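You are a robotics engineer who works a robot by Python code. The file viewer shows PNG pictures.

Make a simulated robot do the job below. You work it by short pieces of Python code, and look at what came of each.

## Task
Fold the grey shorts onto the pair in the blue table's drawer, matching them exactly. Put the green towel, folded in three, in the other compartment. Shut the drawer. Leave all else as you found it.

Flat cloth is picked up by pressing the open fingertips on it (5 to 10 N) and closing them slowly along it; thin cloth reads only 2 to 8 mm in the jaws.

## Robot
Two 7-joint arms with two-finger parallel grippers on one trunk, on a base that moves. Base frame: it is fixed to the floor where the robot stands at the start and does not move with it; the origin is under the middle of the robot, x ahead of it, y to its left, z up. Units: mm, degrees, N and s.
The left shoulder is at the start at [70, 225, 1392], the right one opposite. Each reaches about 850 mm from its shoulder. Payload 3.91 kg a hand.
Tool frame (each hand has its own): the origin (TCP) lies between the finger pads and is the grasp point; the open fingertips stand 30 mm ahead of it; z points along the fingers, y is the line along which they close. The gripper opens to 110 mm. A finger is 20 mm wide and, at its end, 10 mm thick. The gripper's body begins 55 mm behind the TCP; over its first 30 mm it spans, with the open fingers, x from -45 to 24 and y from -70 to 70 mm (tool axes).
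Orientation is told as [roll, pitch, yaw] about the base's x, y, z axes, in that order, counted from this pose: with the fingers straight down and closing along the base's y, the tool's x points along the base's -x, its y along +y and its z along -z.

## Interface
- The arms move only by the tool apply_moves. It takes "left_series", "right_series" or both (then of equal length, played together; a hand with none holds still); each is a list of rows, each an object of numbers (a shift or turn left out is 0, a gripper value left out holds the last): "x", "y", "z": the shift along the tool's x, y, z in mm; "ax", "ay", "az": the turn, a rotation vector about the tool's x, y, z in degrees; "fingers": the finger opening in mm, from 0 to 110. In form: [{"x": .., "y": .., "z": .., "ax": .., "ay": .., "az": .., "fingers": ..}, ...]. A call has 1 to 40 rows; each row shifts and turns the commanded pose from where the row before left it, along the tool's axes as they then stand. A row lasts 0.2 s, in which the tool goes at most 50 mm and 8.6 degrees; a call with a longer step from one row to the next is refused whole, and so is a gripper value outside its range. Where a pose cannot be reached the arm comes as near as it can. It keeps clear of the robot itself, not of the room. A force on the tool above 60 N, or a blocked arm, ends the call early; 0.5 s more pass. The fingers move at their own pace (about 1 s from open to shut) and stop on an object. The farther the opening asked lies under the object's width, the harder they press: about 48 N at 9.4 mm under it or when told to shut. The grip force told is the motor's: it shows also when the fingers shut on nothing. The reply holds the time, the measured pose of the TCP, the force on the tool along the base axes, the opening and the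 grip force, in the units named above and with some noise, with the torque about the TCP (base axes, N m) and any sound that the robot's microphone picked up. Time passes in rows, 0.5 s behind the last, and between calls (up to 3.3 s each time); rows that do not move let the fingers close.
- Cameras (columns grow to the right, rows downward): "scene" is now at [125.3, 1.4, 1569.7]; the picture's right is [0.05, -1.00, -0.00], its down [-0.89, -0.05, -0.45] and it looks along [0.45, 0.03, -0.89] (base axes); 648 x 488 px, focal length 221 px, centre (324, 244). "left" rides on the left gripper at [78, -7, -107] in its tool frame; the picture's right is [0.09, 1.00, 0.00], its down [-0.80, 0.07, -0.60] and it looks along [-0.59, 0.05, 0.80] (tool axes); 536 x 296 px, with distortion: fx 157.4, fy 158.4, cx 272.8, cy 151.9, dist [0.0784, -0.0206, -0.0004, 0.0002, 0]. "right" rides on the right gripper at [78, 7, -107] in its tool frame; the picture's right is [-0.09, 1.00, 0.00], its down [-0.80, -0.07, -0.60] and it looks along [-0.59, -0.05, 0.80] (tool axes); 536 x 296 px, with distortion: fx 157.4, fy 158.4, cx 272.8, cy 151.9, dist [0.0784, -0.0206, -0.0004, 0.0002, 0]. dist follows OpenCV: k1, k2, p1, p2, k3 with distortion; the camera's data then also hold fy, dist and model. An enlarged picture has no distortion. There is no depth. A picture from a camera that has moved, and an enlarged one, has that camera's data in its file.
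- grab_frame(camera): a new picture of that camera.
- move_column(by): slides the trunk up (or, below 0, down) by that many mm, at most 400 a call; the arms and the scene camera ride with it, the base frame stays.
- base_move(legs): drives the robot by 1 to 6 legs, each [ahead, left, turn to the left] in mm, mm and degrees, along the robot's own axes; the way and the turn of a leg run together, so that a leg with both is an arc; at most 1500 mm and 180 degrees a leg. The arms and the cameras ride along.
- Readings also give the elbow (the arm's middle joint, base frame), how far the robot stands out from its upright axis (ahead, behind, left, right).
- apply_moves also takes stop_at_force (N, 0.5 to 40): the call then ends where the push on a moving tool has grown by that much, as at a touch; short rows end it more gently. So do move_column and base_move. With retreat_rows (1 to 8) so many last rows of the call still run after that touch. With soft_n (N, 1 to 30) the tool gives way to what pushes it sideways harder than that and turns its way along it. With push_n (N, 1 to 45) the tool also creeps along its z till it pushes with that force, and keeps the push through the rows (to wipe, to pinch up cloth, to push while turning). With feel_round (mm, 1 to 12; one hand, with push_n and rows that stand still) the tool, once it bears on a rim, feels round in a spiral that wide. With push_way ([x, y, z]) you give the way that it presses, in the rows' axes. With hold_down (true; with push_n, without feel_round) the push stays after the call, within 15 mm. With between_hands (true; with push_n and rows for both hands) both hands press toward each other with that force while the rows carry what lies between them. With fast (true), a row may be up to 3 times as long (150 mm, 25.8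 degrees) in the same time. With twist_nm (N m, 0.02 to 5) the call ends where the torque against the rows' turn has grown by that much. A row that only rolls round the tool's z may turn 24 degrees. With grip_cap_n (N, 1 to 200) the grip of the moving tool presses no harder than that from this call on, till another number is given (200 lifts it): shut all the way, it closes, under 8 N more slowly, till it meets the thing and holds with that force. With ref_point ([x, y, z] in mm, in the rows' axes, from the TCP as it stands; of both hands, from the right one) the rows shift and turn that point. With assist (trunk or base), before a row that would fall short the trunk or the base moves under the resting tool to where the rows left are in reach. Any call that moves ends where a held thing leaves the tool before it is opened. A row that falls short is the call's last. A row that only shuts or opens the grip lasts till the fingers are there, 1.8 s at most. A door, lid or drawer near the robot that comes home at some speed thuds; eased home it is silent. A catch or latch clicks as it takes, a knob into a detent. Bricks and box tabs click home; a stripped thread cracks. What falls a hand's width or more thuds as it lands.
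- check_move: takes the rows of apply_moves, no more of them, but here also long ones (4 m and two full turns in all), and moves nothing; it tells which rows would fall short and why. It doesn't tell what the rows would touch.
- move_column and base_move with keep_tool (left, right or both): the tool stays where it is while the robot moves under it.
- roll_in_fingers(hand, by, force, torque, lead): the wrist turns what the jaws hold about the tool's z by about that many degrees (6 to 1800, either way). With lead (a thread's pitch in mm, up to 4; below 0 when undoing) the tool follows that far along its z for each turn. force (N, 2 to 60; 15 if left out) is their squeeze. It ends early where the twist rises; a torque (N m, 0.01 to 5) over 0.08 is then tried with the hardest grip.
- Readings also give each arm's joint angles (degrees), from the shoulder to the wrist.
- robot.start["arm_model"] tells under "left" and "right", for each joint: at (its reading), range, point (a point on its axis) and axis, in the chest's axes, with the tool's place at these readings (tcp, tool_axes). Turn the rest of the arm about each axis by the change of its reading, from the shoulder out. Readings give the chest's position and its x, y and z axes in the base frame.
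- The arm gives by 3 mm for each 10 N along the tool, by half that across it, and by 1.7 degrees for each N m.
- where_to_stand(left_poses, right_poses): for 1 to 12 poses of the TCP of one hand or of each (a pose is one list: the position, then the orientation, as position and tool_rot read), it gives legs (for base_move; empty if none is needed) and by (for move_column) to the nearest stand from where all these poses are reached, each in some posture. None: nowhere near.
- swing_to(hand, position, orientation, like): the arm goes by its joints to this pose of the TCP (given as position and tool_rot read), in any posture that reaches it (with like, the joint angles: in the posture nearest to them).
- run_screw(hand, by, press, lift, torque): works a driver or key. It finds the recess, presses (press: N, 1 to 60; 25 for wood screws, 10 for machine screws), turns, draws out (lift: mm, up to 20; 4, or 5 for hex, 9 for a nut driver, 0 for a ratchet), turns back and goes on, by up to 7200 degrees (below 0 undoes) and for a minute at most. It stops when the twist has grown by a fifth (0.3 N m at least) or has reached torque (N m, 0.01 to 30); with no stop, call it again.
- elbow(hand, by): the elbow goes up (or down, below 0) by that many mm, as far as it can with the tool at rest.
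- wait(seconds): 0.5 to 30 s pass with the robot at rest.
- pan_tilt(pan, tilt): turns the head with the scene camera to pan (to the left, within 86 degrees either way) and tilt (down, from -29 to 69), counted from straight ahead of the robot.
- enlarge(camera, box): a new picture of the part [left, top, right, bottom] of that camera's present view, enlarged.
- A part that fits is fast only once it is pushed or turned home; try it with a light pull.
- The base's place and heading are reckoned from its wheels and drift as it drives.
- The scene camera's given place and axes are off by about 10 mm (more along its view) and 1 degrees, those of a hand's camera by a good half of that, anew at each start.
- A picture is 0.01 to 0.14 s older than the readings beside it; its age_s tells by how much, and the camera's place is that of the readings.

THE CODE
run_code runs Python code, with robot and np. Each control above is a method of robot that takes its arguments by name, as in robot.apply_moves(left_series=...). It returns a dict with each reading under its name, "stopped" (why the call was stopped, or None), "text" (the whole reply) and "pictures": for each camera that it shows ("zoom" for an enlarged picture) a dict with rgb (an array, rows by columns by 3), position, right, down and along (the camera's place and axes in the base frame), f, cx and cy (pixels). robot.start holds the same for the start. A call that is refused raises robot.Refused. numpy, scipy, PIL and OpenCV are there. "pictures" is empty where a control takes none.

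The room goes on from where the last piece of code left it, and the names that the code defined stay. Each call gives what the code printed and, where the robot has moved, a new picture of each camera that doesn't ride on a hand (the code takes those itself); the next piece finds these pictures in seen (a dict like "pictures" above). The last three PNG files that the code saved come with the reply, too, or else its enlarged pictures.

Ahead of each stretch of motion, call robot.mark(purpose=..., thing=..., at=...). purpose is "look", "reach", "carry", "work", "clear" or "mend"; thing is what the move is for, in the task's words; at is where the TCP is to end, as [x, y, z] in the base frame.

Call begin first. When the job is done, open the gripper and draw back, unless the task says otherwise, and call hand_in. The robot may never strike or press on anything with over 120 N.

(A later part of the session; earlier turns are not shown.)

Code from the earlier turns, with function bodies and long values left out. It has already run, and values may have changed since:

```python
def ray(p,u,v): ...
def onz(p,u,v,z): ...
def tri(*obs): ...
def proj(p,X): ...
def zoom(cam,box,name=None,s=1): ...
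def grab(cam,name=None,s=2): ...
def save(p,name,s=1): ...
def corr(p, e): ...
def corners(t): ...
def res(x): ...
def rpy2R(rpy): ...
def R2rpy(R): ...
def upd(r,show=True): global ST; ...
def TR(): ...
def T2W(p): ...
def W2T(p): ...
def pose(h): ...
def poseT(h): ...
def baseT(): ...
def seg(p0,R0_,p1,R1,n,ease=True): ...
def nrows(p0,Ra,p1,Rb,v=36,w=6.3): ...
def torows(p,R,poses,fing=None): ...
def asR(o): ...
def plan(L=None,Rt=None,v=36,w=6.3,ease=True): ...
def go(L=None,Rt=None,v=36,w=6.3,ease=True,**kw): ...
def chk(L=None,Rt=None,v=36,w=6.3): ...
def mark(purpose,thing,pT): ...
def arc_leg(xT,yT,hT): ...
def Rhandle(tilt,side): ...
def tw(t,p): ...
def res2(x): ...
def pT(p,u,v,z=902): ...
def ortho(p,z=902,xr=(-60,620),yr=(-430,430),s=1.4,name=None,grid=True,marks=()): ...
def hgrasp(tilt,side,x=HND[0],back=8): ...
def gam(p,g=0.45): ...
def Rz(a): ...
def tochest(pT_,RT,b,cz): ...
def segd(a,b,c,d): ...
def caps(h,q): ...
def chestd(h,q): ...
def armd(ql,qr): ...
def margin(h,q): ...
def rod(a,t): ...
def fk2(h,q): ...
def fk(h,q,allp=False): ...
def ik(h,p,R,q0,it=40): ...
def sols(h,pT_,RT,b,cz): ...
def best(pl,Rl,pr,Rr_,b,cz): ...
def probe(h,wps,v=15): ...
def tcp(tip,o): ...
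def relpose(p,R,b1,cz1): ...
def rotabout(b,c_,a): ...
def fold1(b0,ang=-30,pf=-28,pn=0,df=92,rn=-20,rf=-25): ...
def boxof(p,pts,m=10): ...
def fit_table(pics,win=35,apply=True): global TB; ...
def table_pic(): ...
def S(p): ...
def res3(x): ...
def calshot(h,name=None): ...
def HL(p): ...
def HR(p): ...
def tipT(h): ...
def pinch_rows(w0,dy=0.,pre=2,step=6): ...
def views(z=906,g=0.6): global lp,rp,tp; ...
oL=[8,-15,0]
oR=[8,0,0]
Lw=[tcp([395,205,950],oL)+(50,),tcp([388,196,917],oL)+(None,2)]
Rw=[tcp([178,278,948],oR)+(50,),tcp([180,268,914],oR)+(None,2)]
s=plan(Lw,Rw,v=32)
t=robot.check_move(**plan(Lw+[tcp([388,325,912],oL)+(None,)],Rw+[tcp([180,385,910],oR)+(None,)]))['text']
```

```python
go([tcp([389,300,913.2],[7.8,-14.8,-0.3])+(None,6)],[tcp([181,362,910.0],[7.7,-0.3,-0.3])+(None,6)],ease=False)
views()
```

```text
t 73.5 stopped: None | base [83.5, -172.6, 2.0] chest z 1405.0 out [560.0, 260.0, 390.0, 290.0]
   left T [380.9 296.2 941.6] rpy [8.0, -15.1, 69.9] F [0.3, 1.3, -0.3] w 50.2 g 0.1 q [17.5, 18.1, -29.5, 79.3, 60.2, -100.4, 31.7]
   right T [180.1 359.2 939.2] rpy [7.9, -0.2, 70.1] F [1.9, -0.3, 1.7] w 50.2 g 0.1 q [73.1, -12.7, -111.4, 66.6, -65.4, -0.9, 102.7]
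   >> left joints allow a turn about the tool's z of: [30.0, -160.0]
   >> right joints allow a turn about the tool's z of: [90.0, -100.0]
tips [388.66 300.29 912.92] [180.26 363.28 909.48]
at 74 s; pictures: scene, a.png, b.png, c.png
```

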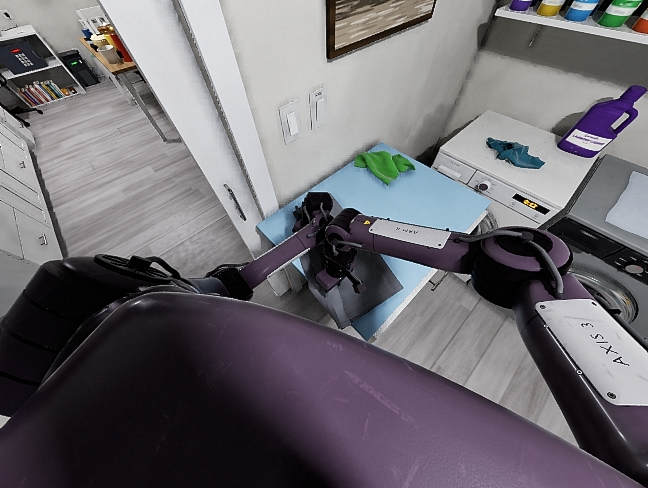

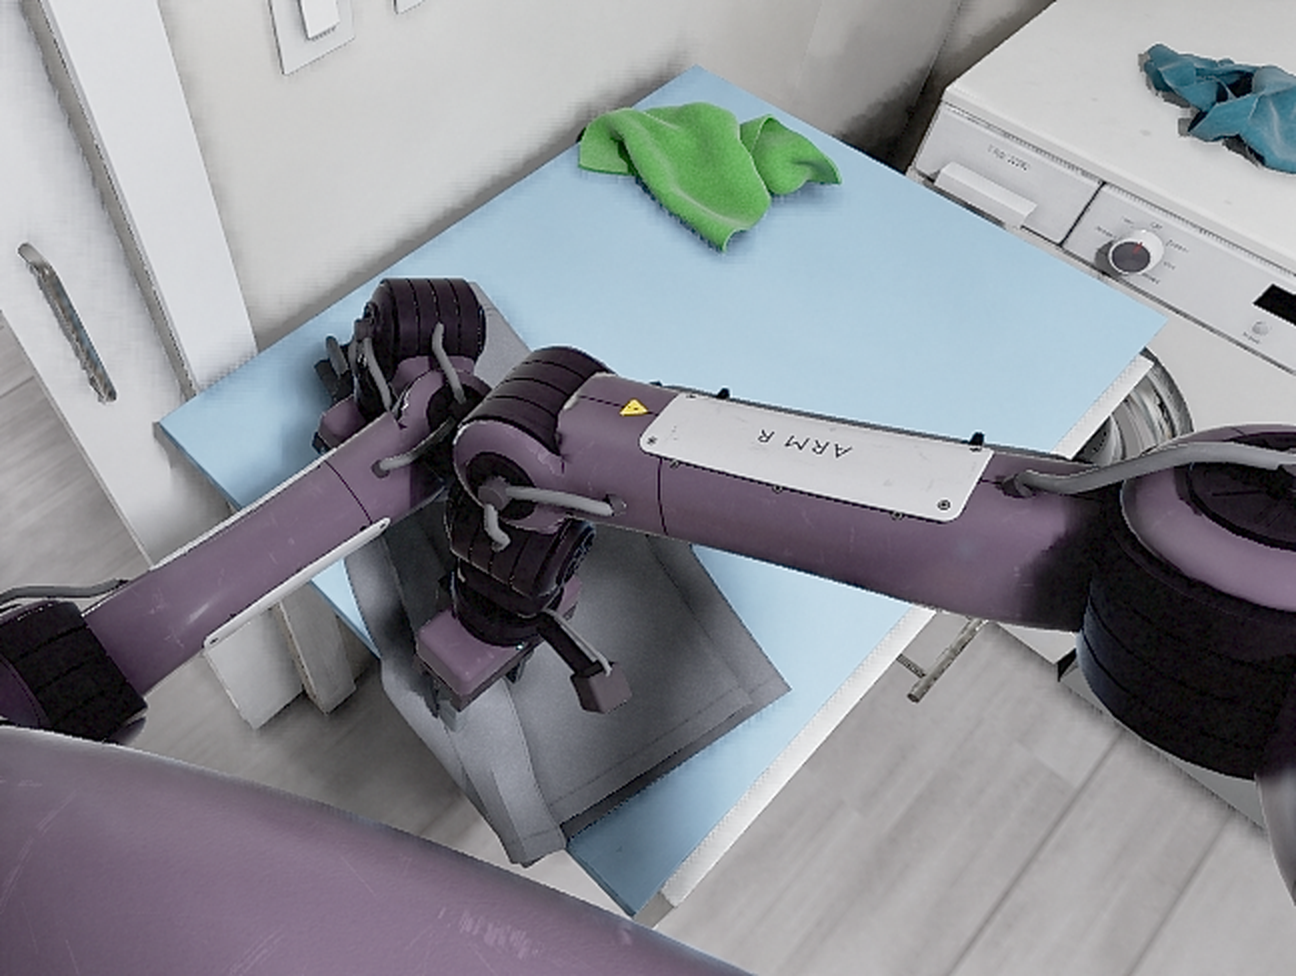

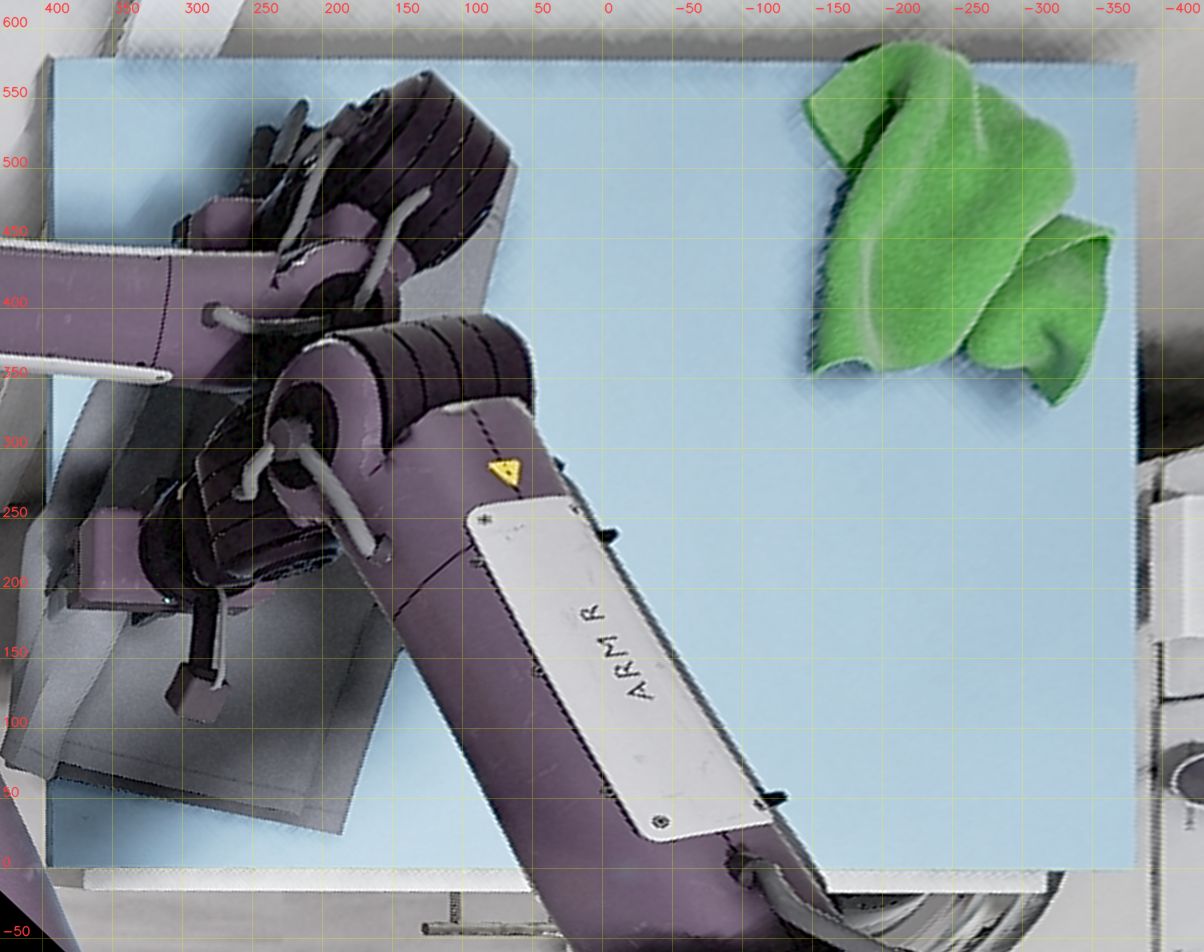

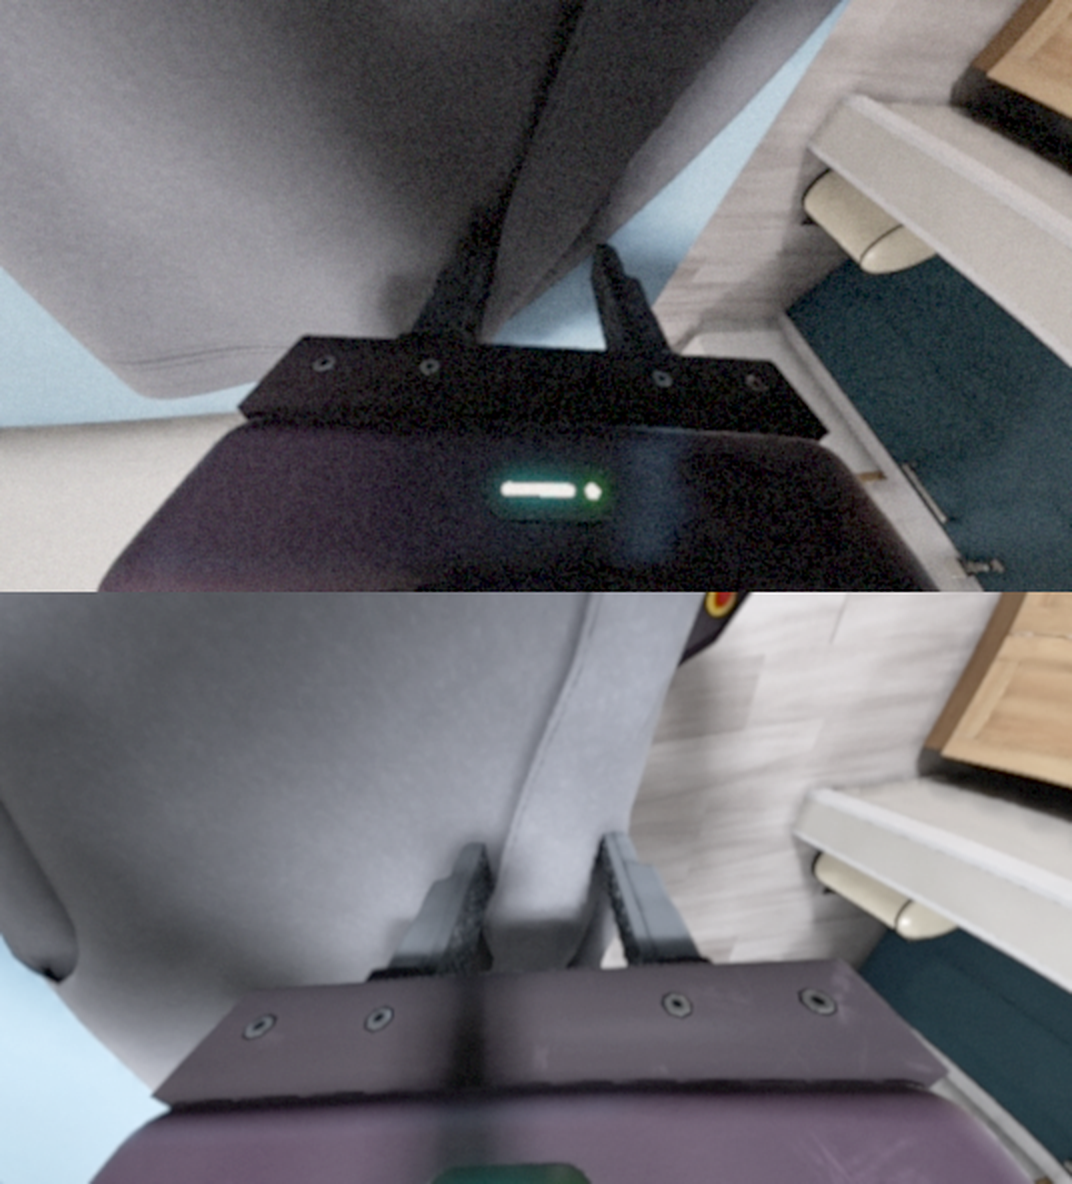

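```python
Rw=[tcp([180,358,935],[7,0,0])+(None,2),tcp([172,226,930],[0,0,-8])+(56,5),tcp([170,222,903.8],[0,0,-10])+(None,3)]
s=plan(Rt=Rw);print(robot.check_move(**plan(Rt=Rw+[tcp([172,137,903.8],[0,0,1])+(None,)]))['text'])
mark('mend','grey shorts, slid back onto the table',tcp([172,137,904],[0,0,1])[0])
upd(robot.apply_moves(**s));print(tipT('right'))
pL,RL=poseT('left');pR,RR=poseT('right')
go([(pL+[0,20,0.6],RL,None,8)],[(pR+[2,-85,0],Rz(11)@RR,None,8)])
views()
```

```text
right hand would fall short: row 13 (row 13: the arm would meet the robot's body; short by 12.0 mm and 2.0 degrees; another posture of the arm reaches the last pose; with assist the robot looks for a place from which the rows are in reach)
t 76.2 stopped: None | base [83.5, -172.6, 2.0] chest z 1404.0 out [560.0, 260.0, 390.0, 290.0]
   left T [380.5 296.7 942.1] rpy [8.0, -15.1, 69.9] F [-0.4, 0.5, -0.9] w 50.2 g 0.4 q [17.5, 18.3, -29.7, 79.5, 60.2, -100.7, 31.8]
   right T [170.5 222.3 935.1] rpy [0.3, 0.2, 60.2] F [-0.3, -1.0, 3.1] w 56.0 g 0.1 q [76.1, -11.3, -115.4, 51.1, -64.0, 3.0, 98.2]
   >> right joints allow a turn about the tool's z of: [120.0, -290.0]
[170.4  222.49 905.1 ]
t 80.8 stopped: None | base [83.5, -172.6, 2.0] chest z 1405.3 out [620.0, 260.0, 400.0, 290.0]
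   left T [380.9 316.  942.7] rpy [8.0, -15.1, 69.9] F [-1.1, -0.4, -0.7] w 50.2 g 0.2 q [14.4, 20.6, -29.6, 83.5, 61.3, -101.5, 31.5]
   right T [172.9 137.5 935. ] rpy [0.2, 0.2, 71.0] F [-3.2, 0.5, 4.7] w 56.2 g 0.0 q [53.1, -13.7, -36.0, 23.8, -56.3, -64.7, 17.6]
   >> left joints allow a turn about the tool's z of: [30.0, -150.0]
   >> right joints allow a turn about the tool's z of: [80.0, -160.0]
tips [388.64 320.15 914.02] [172.79 137.64 905.  ]
at 81 s; pictures: scene, a.png, b.png, c.png
```

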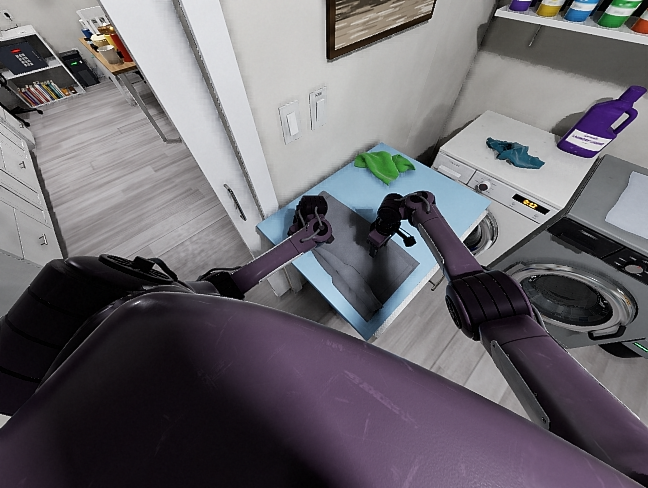

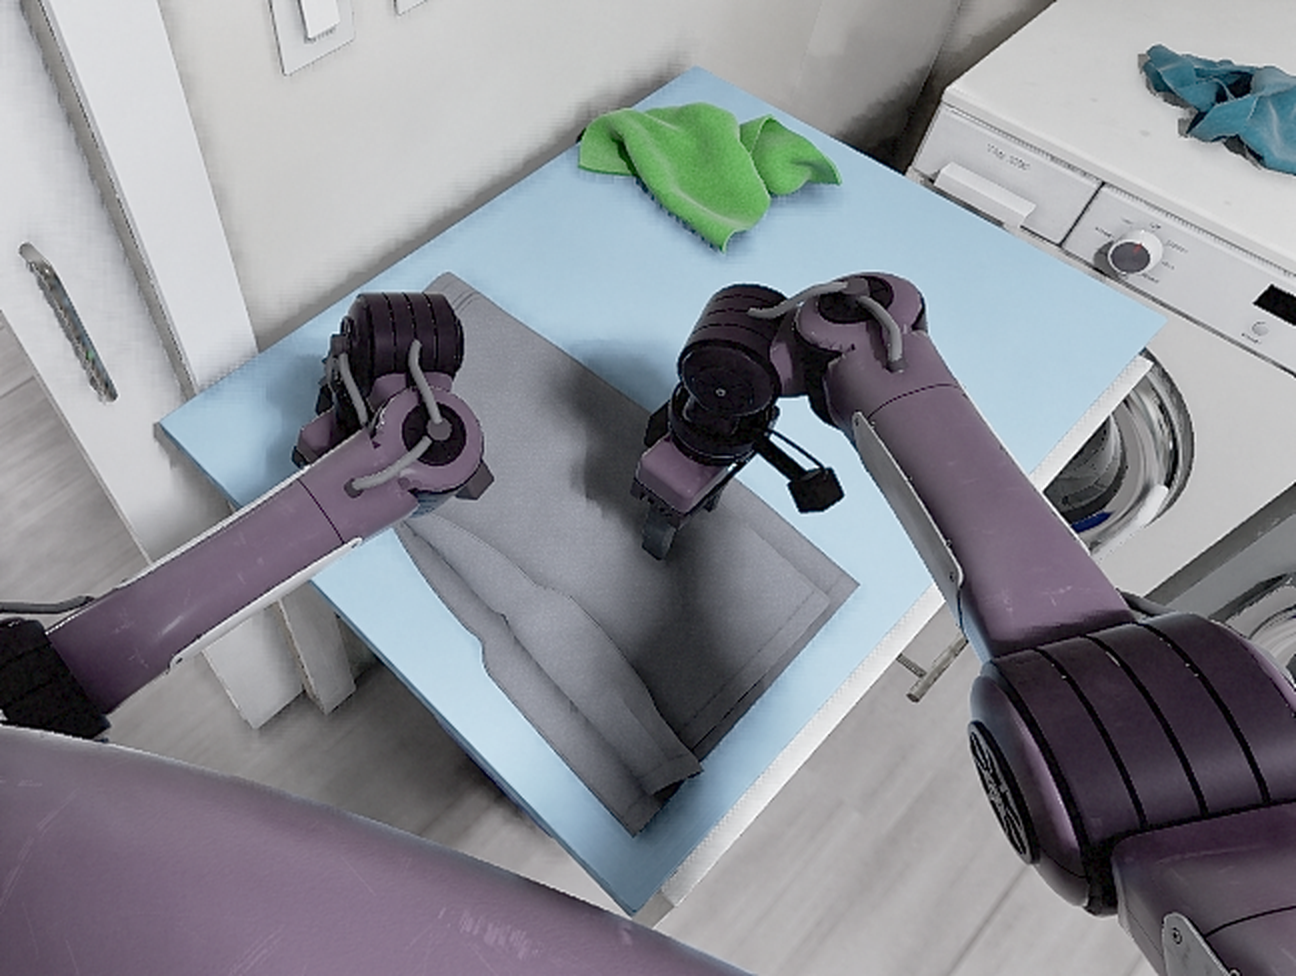

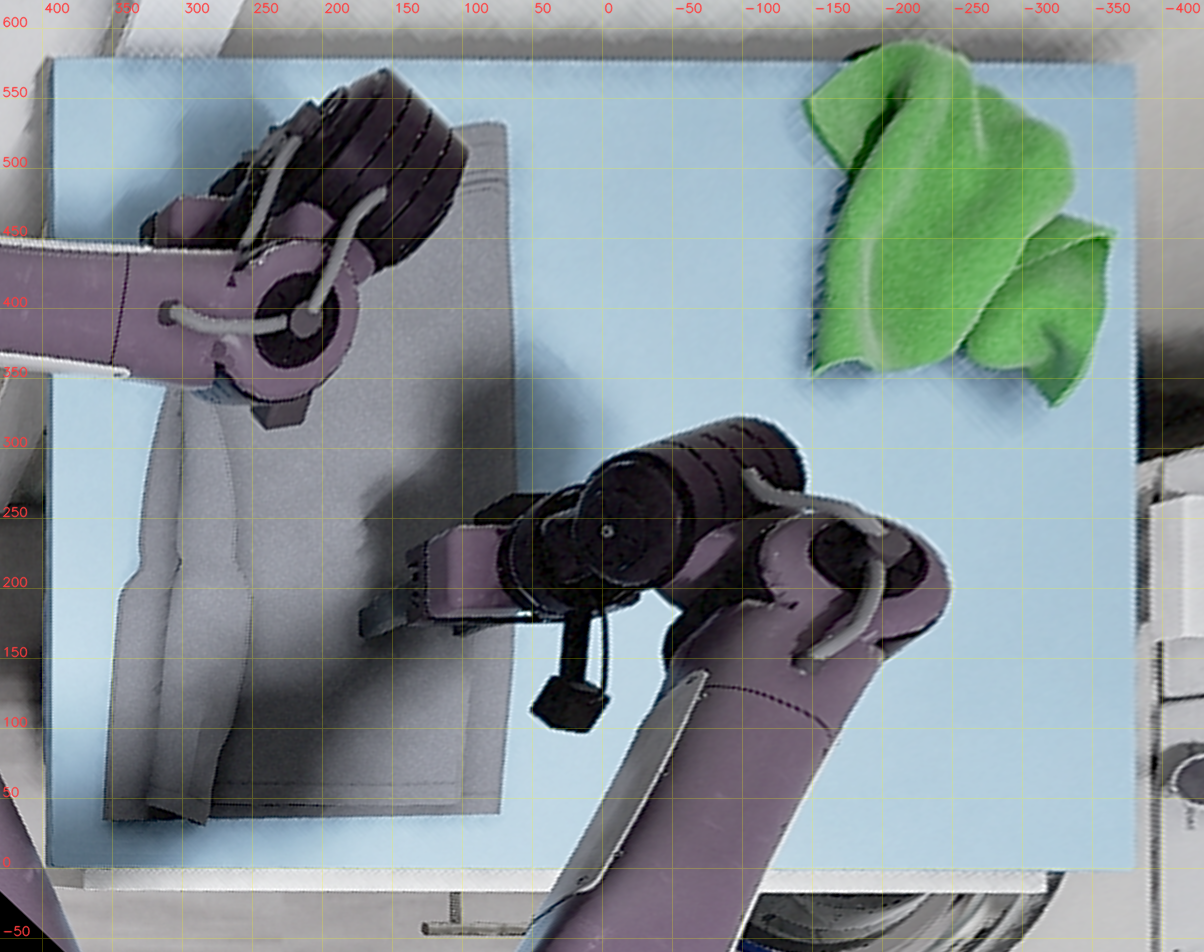

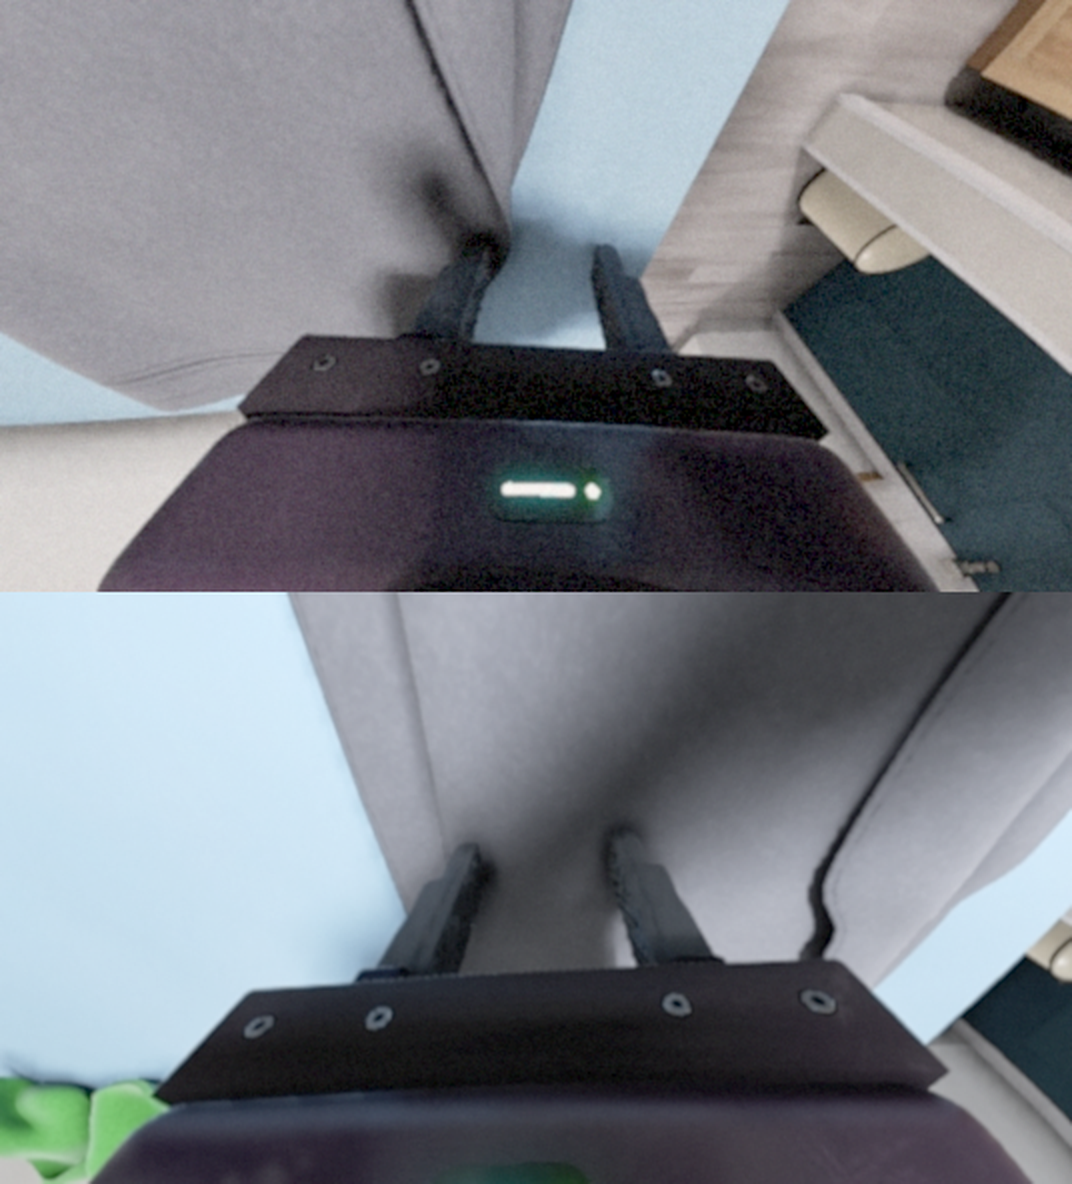

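```python
oL=[8,-15,0]
Lw=[tcp([372,342,914],oL)+(None,2),tcp([300,362,914],oL)+(None,5)]
print(robot.check_move(**plan(Lw))['text'])
mark('mend','grey shorts, curled edge',Lw[1][0])
go(Lw,ease=False);views()
```

```text
every row is in reach
t 82.6 stopped: None | base [83.5, -172.6, 2.0] chest z 1405.3 out [620.0, 260.0, 440.0, 290.0]
   left T [291.9 357.1 942.8] rpy [7.9, -15.0, 70.4] F [1.7, 0.5, -0.9] w 50.2 g 0.1 q [10.6, 28.8, -46.9, 98.3, 64.2, -108.3, 48.6]
   right T [172.8 137.3 935. ] rpy [0.2, 0.1, 71.0] F [-2.1, 0.7, 5.1] w 56.2 g 0.0 q [53.2, -13.7, -36.0, 23.7, -56.2, -64.6, 17.4]
   >> left joints allow a turn about the tool's z of: [40.0, -130.0]
tips [299.63 361.2  914.1 ] [172.72 137.39 905.  ]
at 83 s; pictures: scene, a.png, b.png, c.png
```

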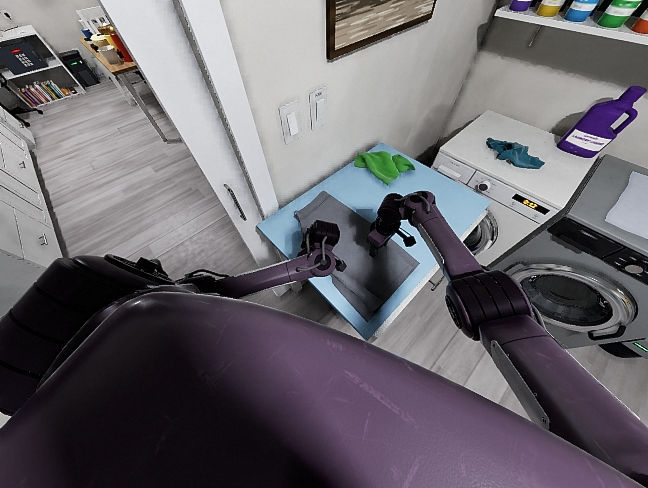

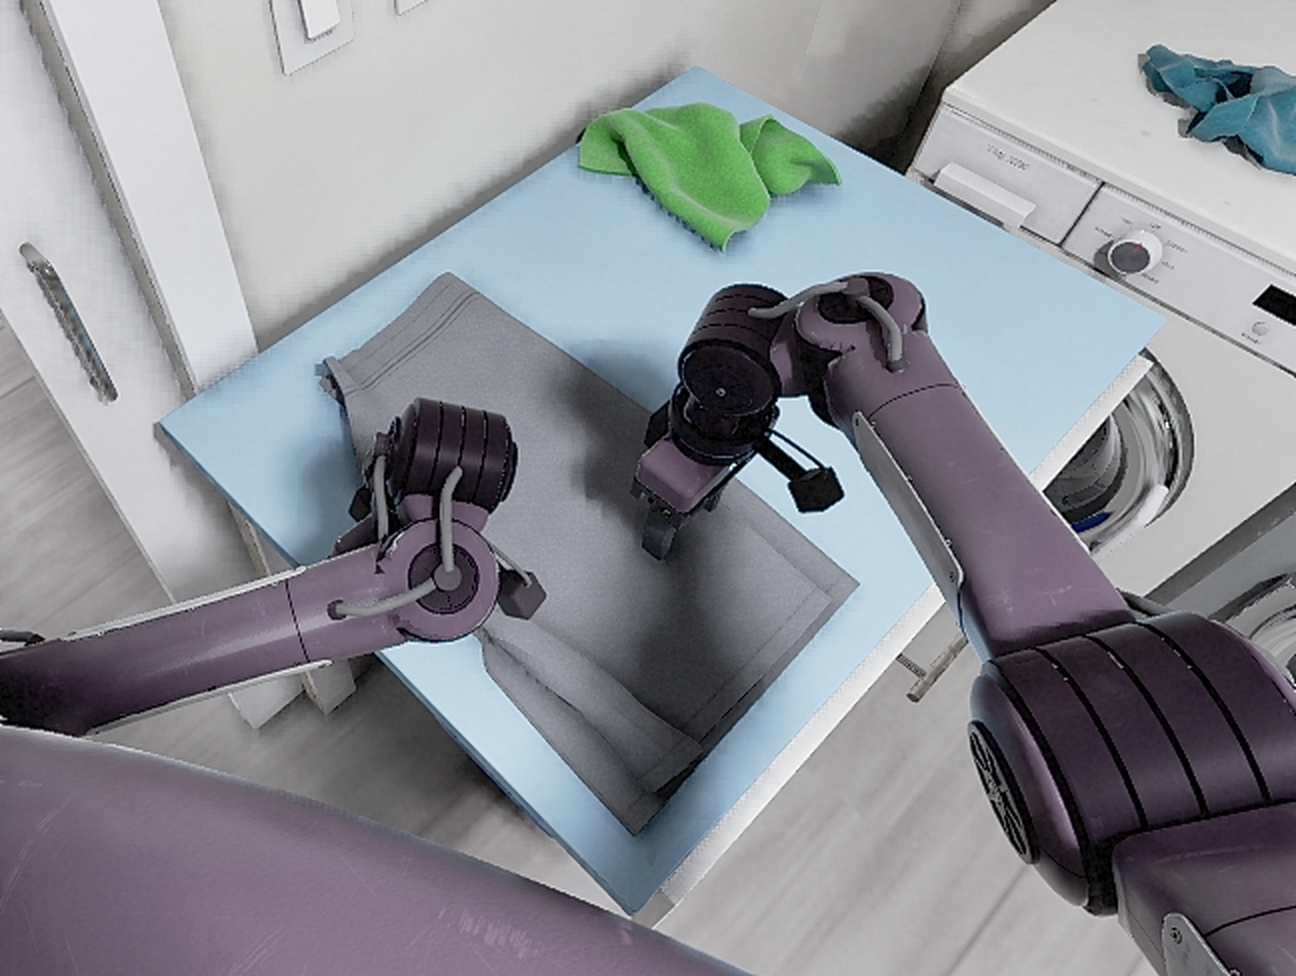

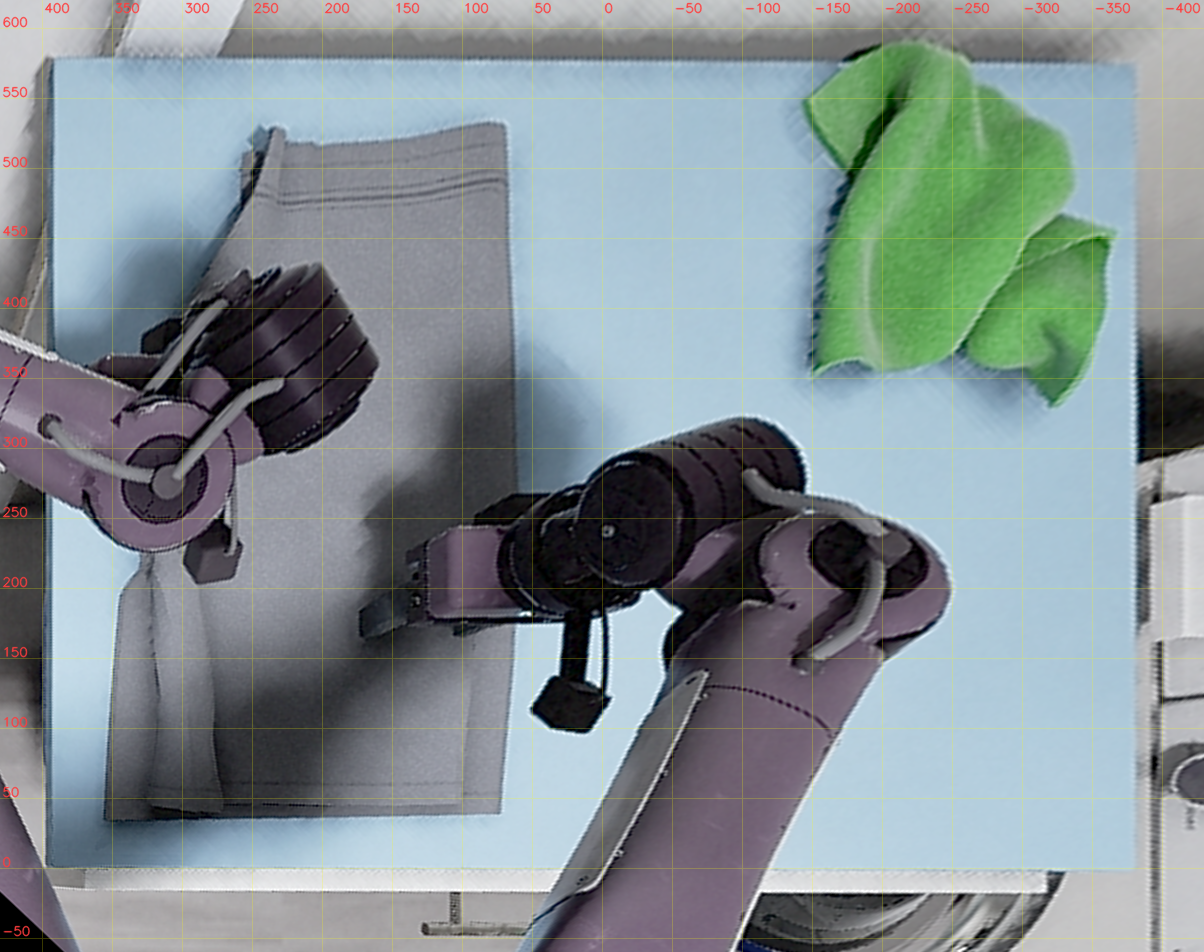

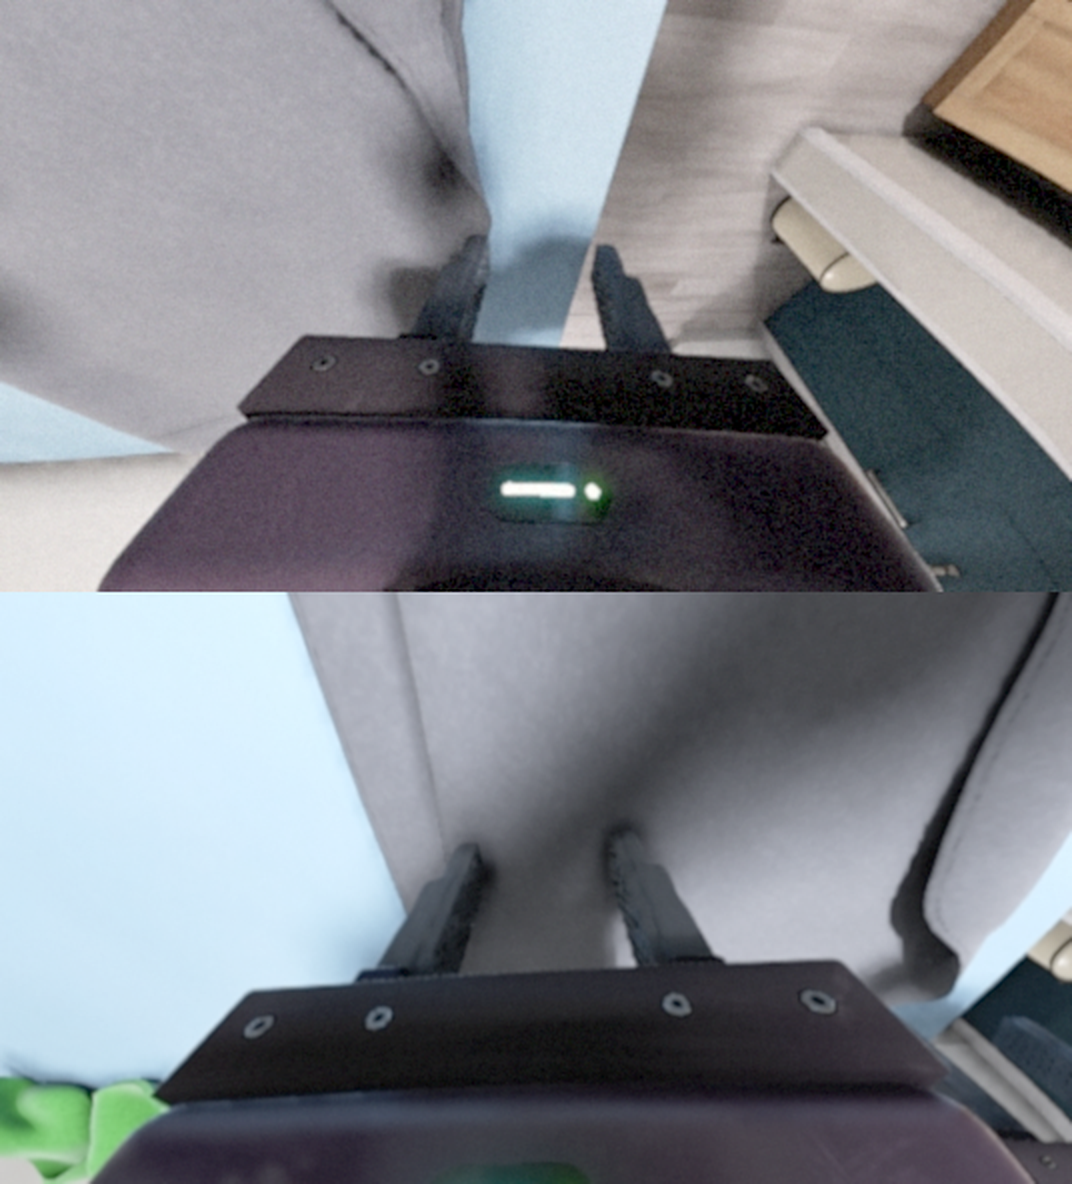

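```python
def lowz(o,w):
    R=asR(o);return -min((R[:,0]*a+R[:,1]*b_)[2] for a in(-10,10) for b_ in(-w/2-6,w/2+6))
print(lowz([7.9,-15,0],50))
for o1,o2 in(([-8,-8,0],[-22,4,0]),([-10,-5,0],[-28,10,0]),([-8,-8,-10],[-22,4,-25])):
    Lw=[tcp([255,334,908.5+lowz(o1,4)],o1)+(4,4),tcp([130,349,908.3+lowz(o2,4)],o2)+(None,7),tcp([25,358,908.3+lowz(o2,4)],o2)+(None,6),tcp([20,365,950],o2)+(None,2)]
    print(o1,o2,robot.check_move(**plan(Lw,ease=False))['text'][:300])
```

```text
6.703788788720767
[-8, -8, 0] [-22, 4, 0] every row is in reach
[-10, -5, 0] [-28, 10, 0] every row is in reach
[-8, -8, -10] [-22, 4, -25] every row is in reach
at 83 s; pictures: scene
```

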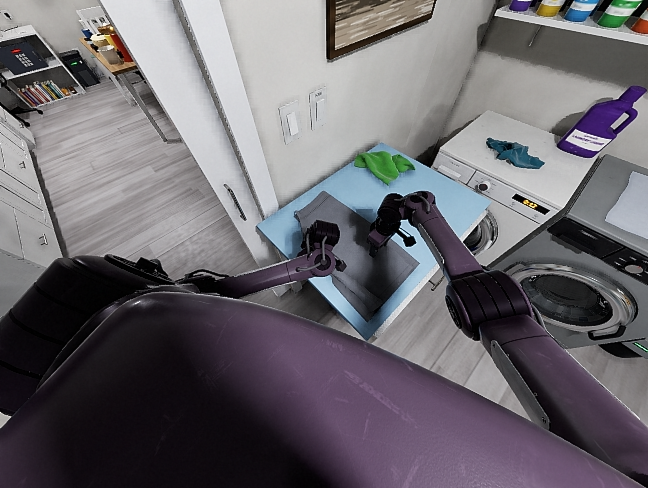

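```python
o0=[0,-11,0];o1=[-10,-6,0];o2=[-22,4,0]
Lw=[tcp([296,326,909.5+lowz(o0,4)],o0)+(4,4),tcp([230,336,908.3+lowz(o1,4)],o1)+(None,4),tcp([130,351,908.2+lowz(o2,4)],o2)+(None,6),tcp([25,362,908.2+lowz(o2,4)],o2)+(None,6),tcp([25,368,950],o2)+(None,2)]
t=robot.check_move(**plan(Lw,ease=False))['text'];print(t)
if 'short' not in t:
    go(Lw,ease=False);views()
```

```text
every row is in reach
t 88.4 stopped: None | base [83.5, -172.6, 2.0] chest z 1404.4 out [620.0, 260.0, 360.0, 290.0]
   left T [ 27.1 379.8 977.9] rpy [-21.9, 4.2, 70.6] F [0.0, 0.2, -2.7] w 4.0 g 0.0 q [-13.3, 15.4, -61.6, 121.2, 62.4, -72.3, 67.0]
   right T [172.4 137.1 935. ] rpy [0.2, 0.2, 71.0] F [-2.1, 0.7, 4.7] w 56.2 g 0.1 q [53.3, -13.8, -35.9, 23.5, -56.2, -64.7, 17.4]
   >> left joints allow a turn about the tool's z of: [360.0, -40.0]
tips [ 25.17 368.61 950.14] [172.29 137.25 905.  ]
at 88 s; pictures: scene, a.png, b.png, c.png
```

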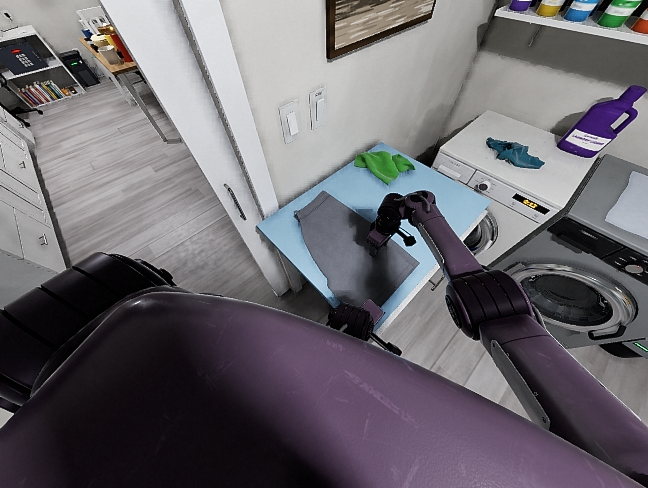

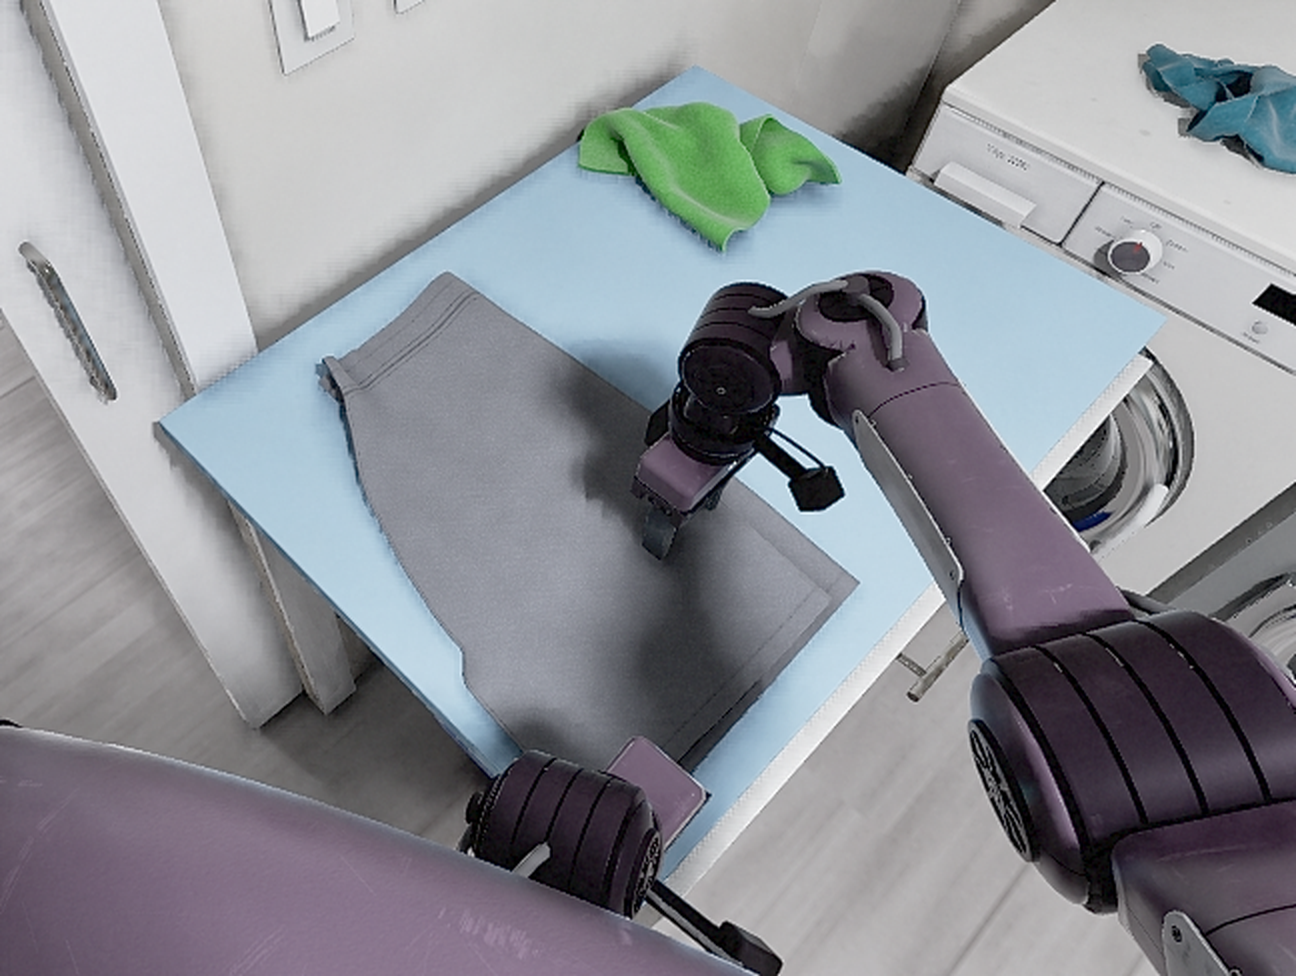

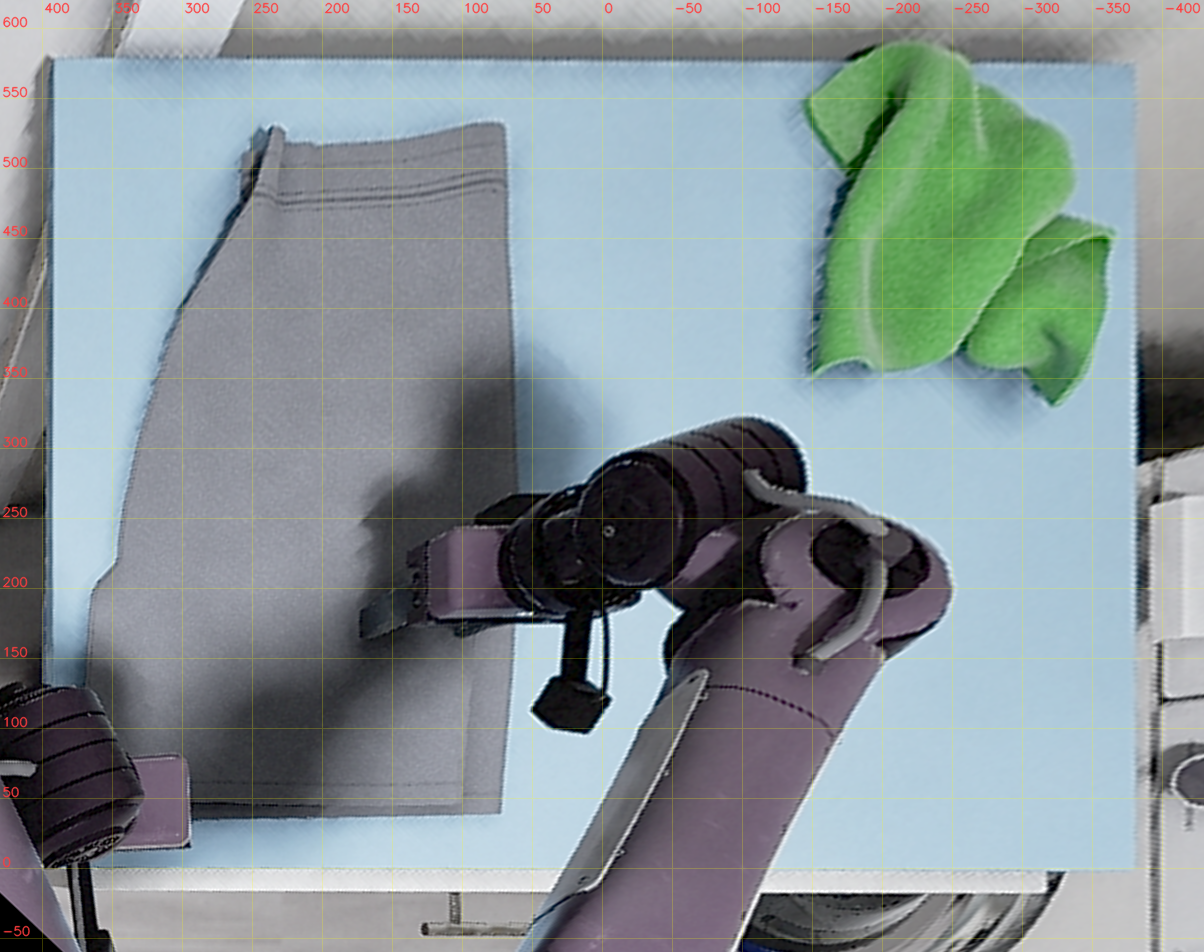

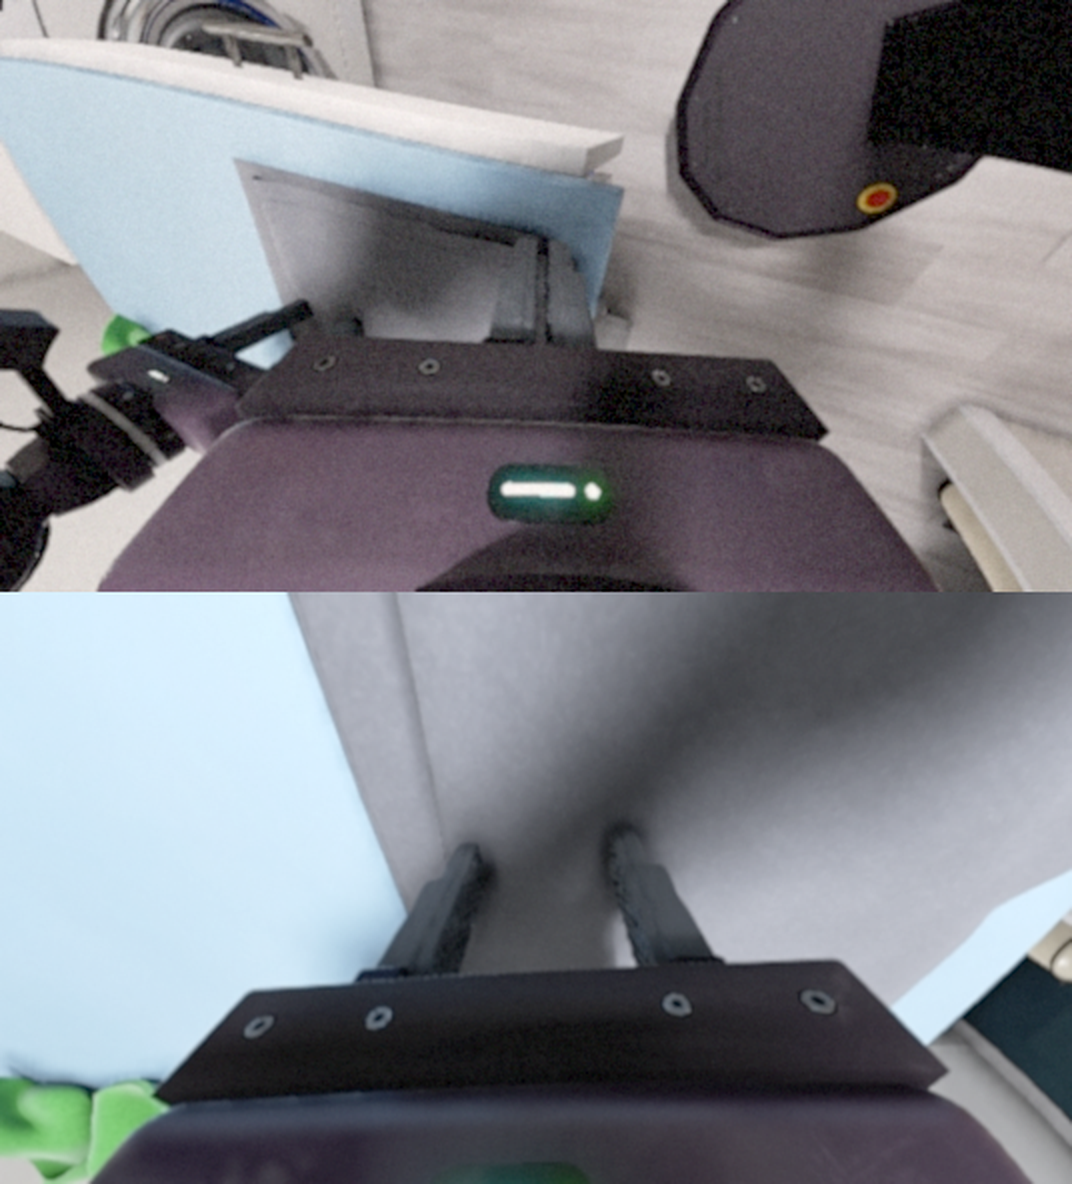

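```python
s=S(grab('scene'));w1=S(zoom('scene',boxof(s,[[560,150,900],[560,300,900],[430,150,900],[430,300,900]],3)));save(gam(w1,0.6),'a',2)
w2=S(zoom('scene',boxof(s,[[300,-120,900],[300,-390,900],[590,-120,950],[590,-390,950]],3)));save(gam(w2,0.7),'b',2)
```

```text
at 88 s; pictures: a.png, b.png
```

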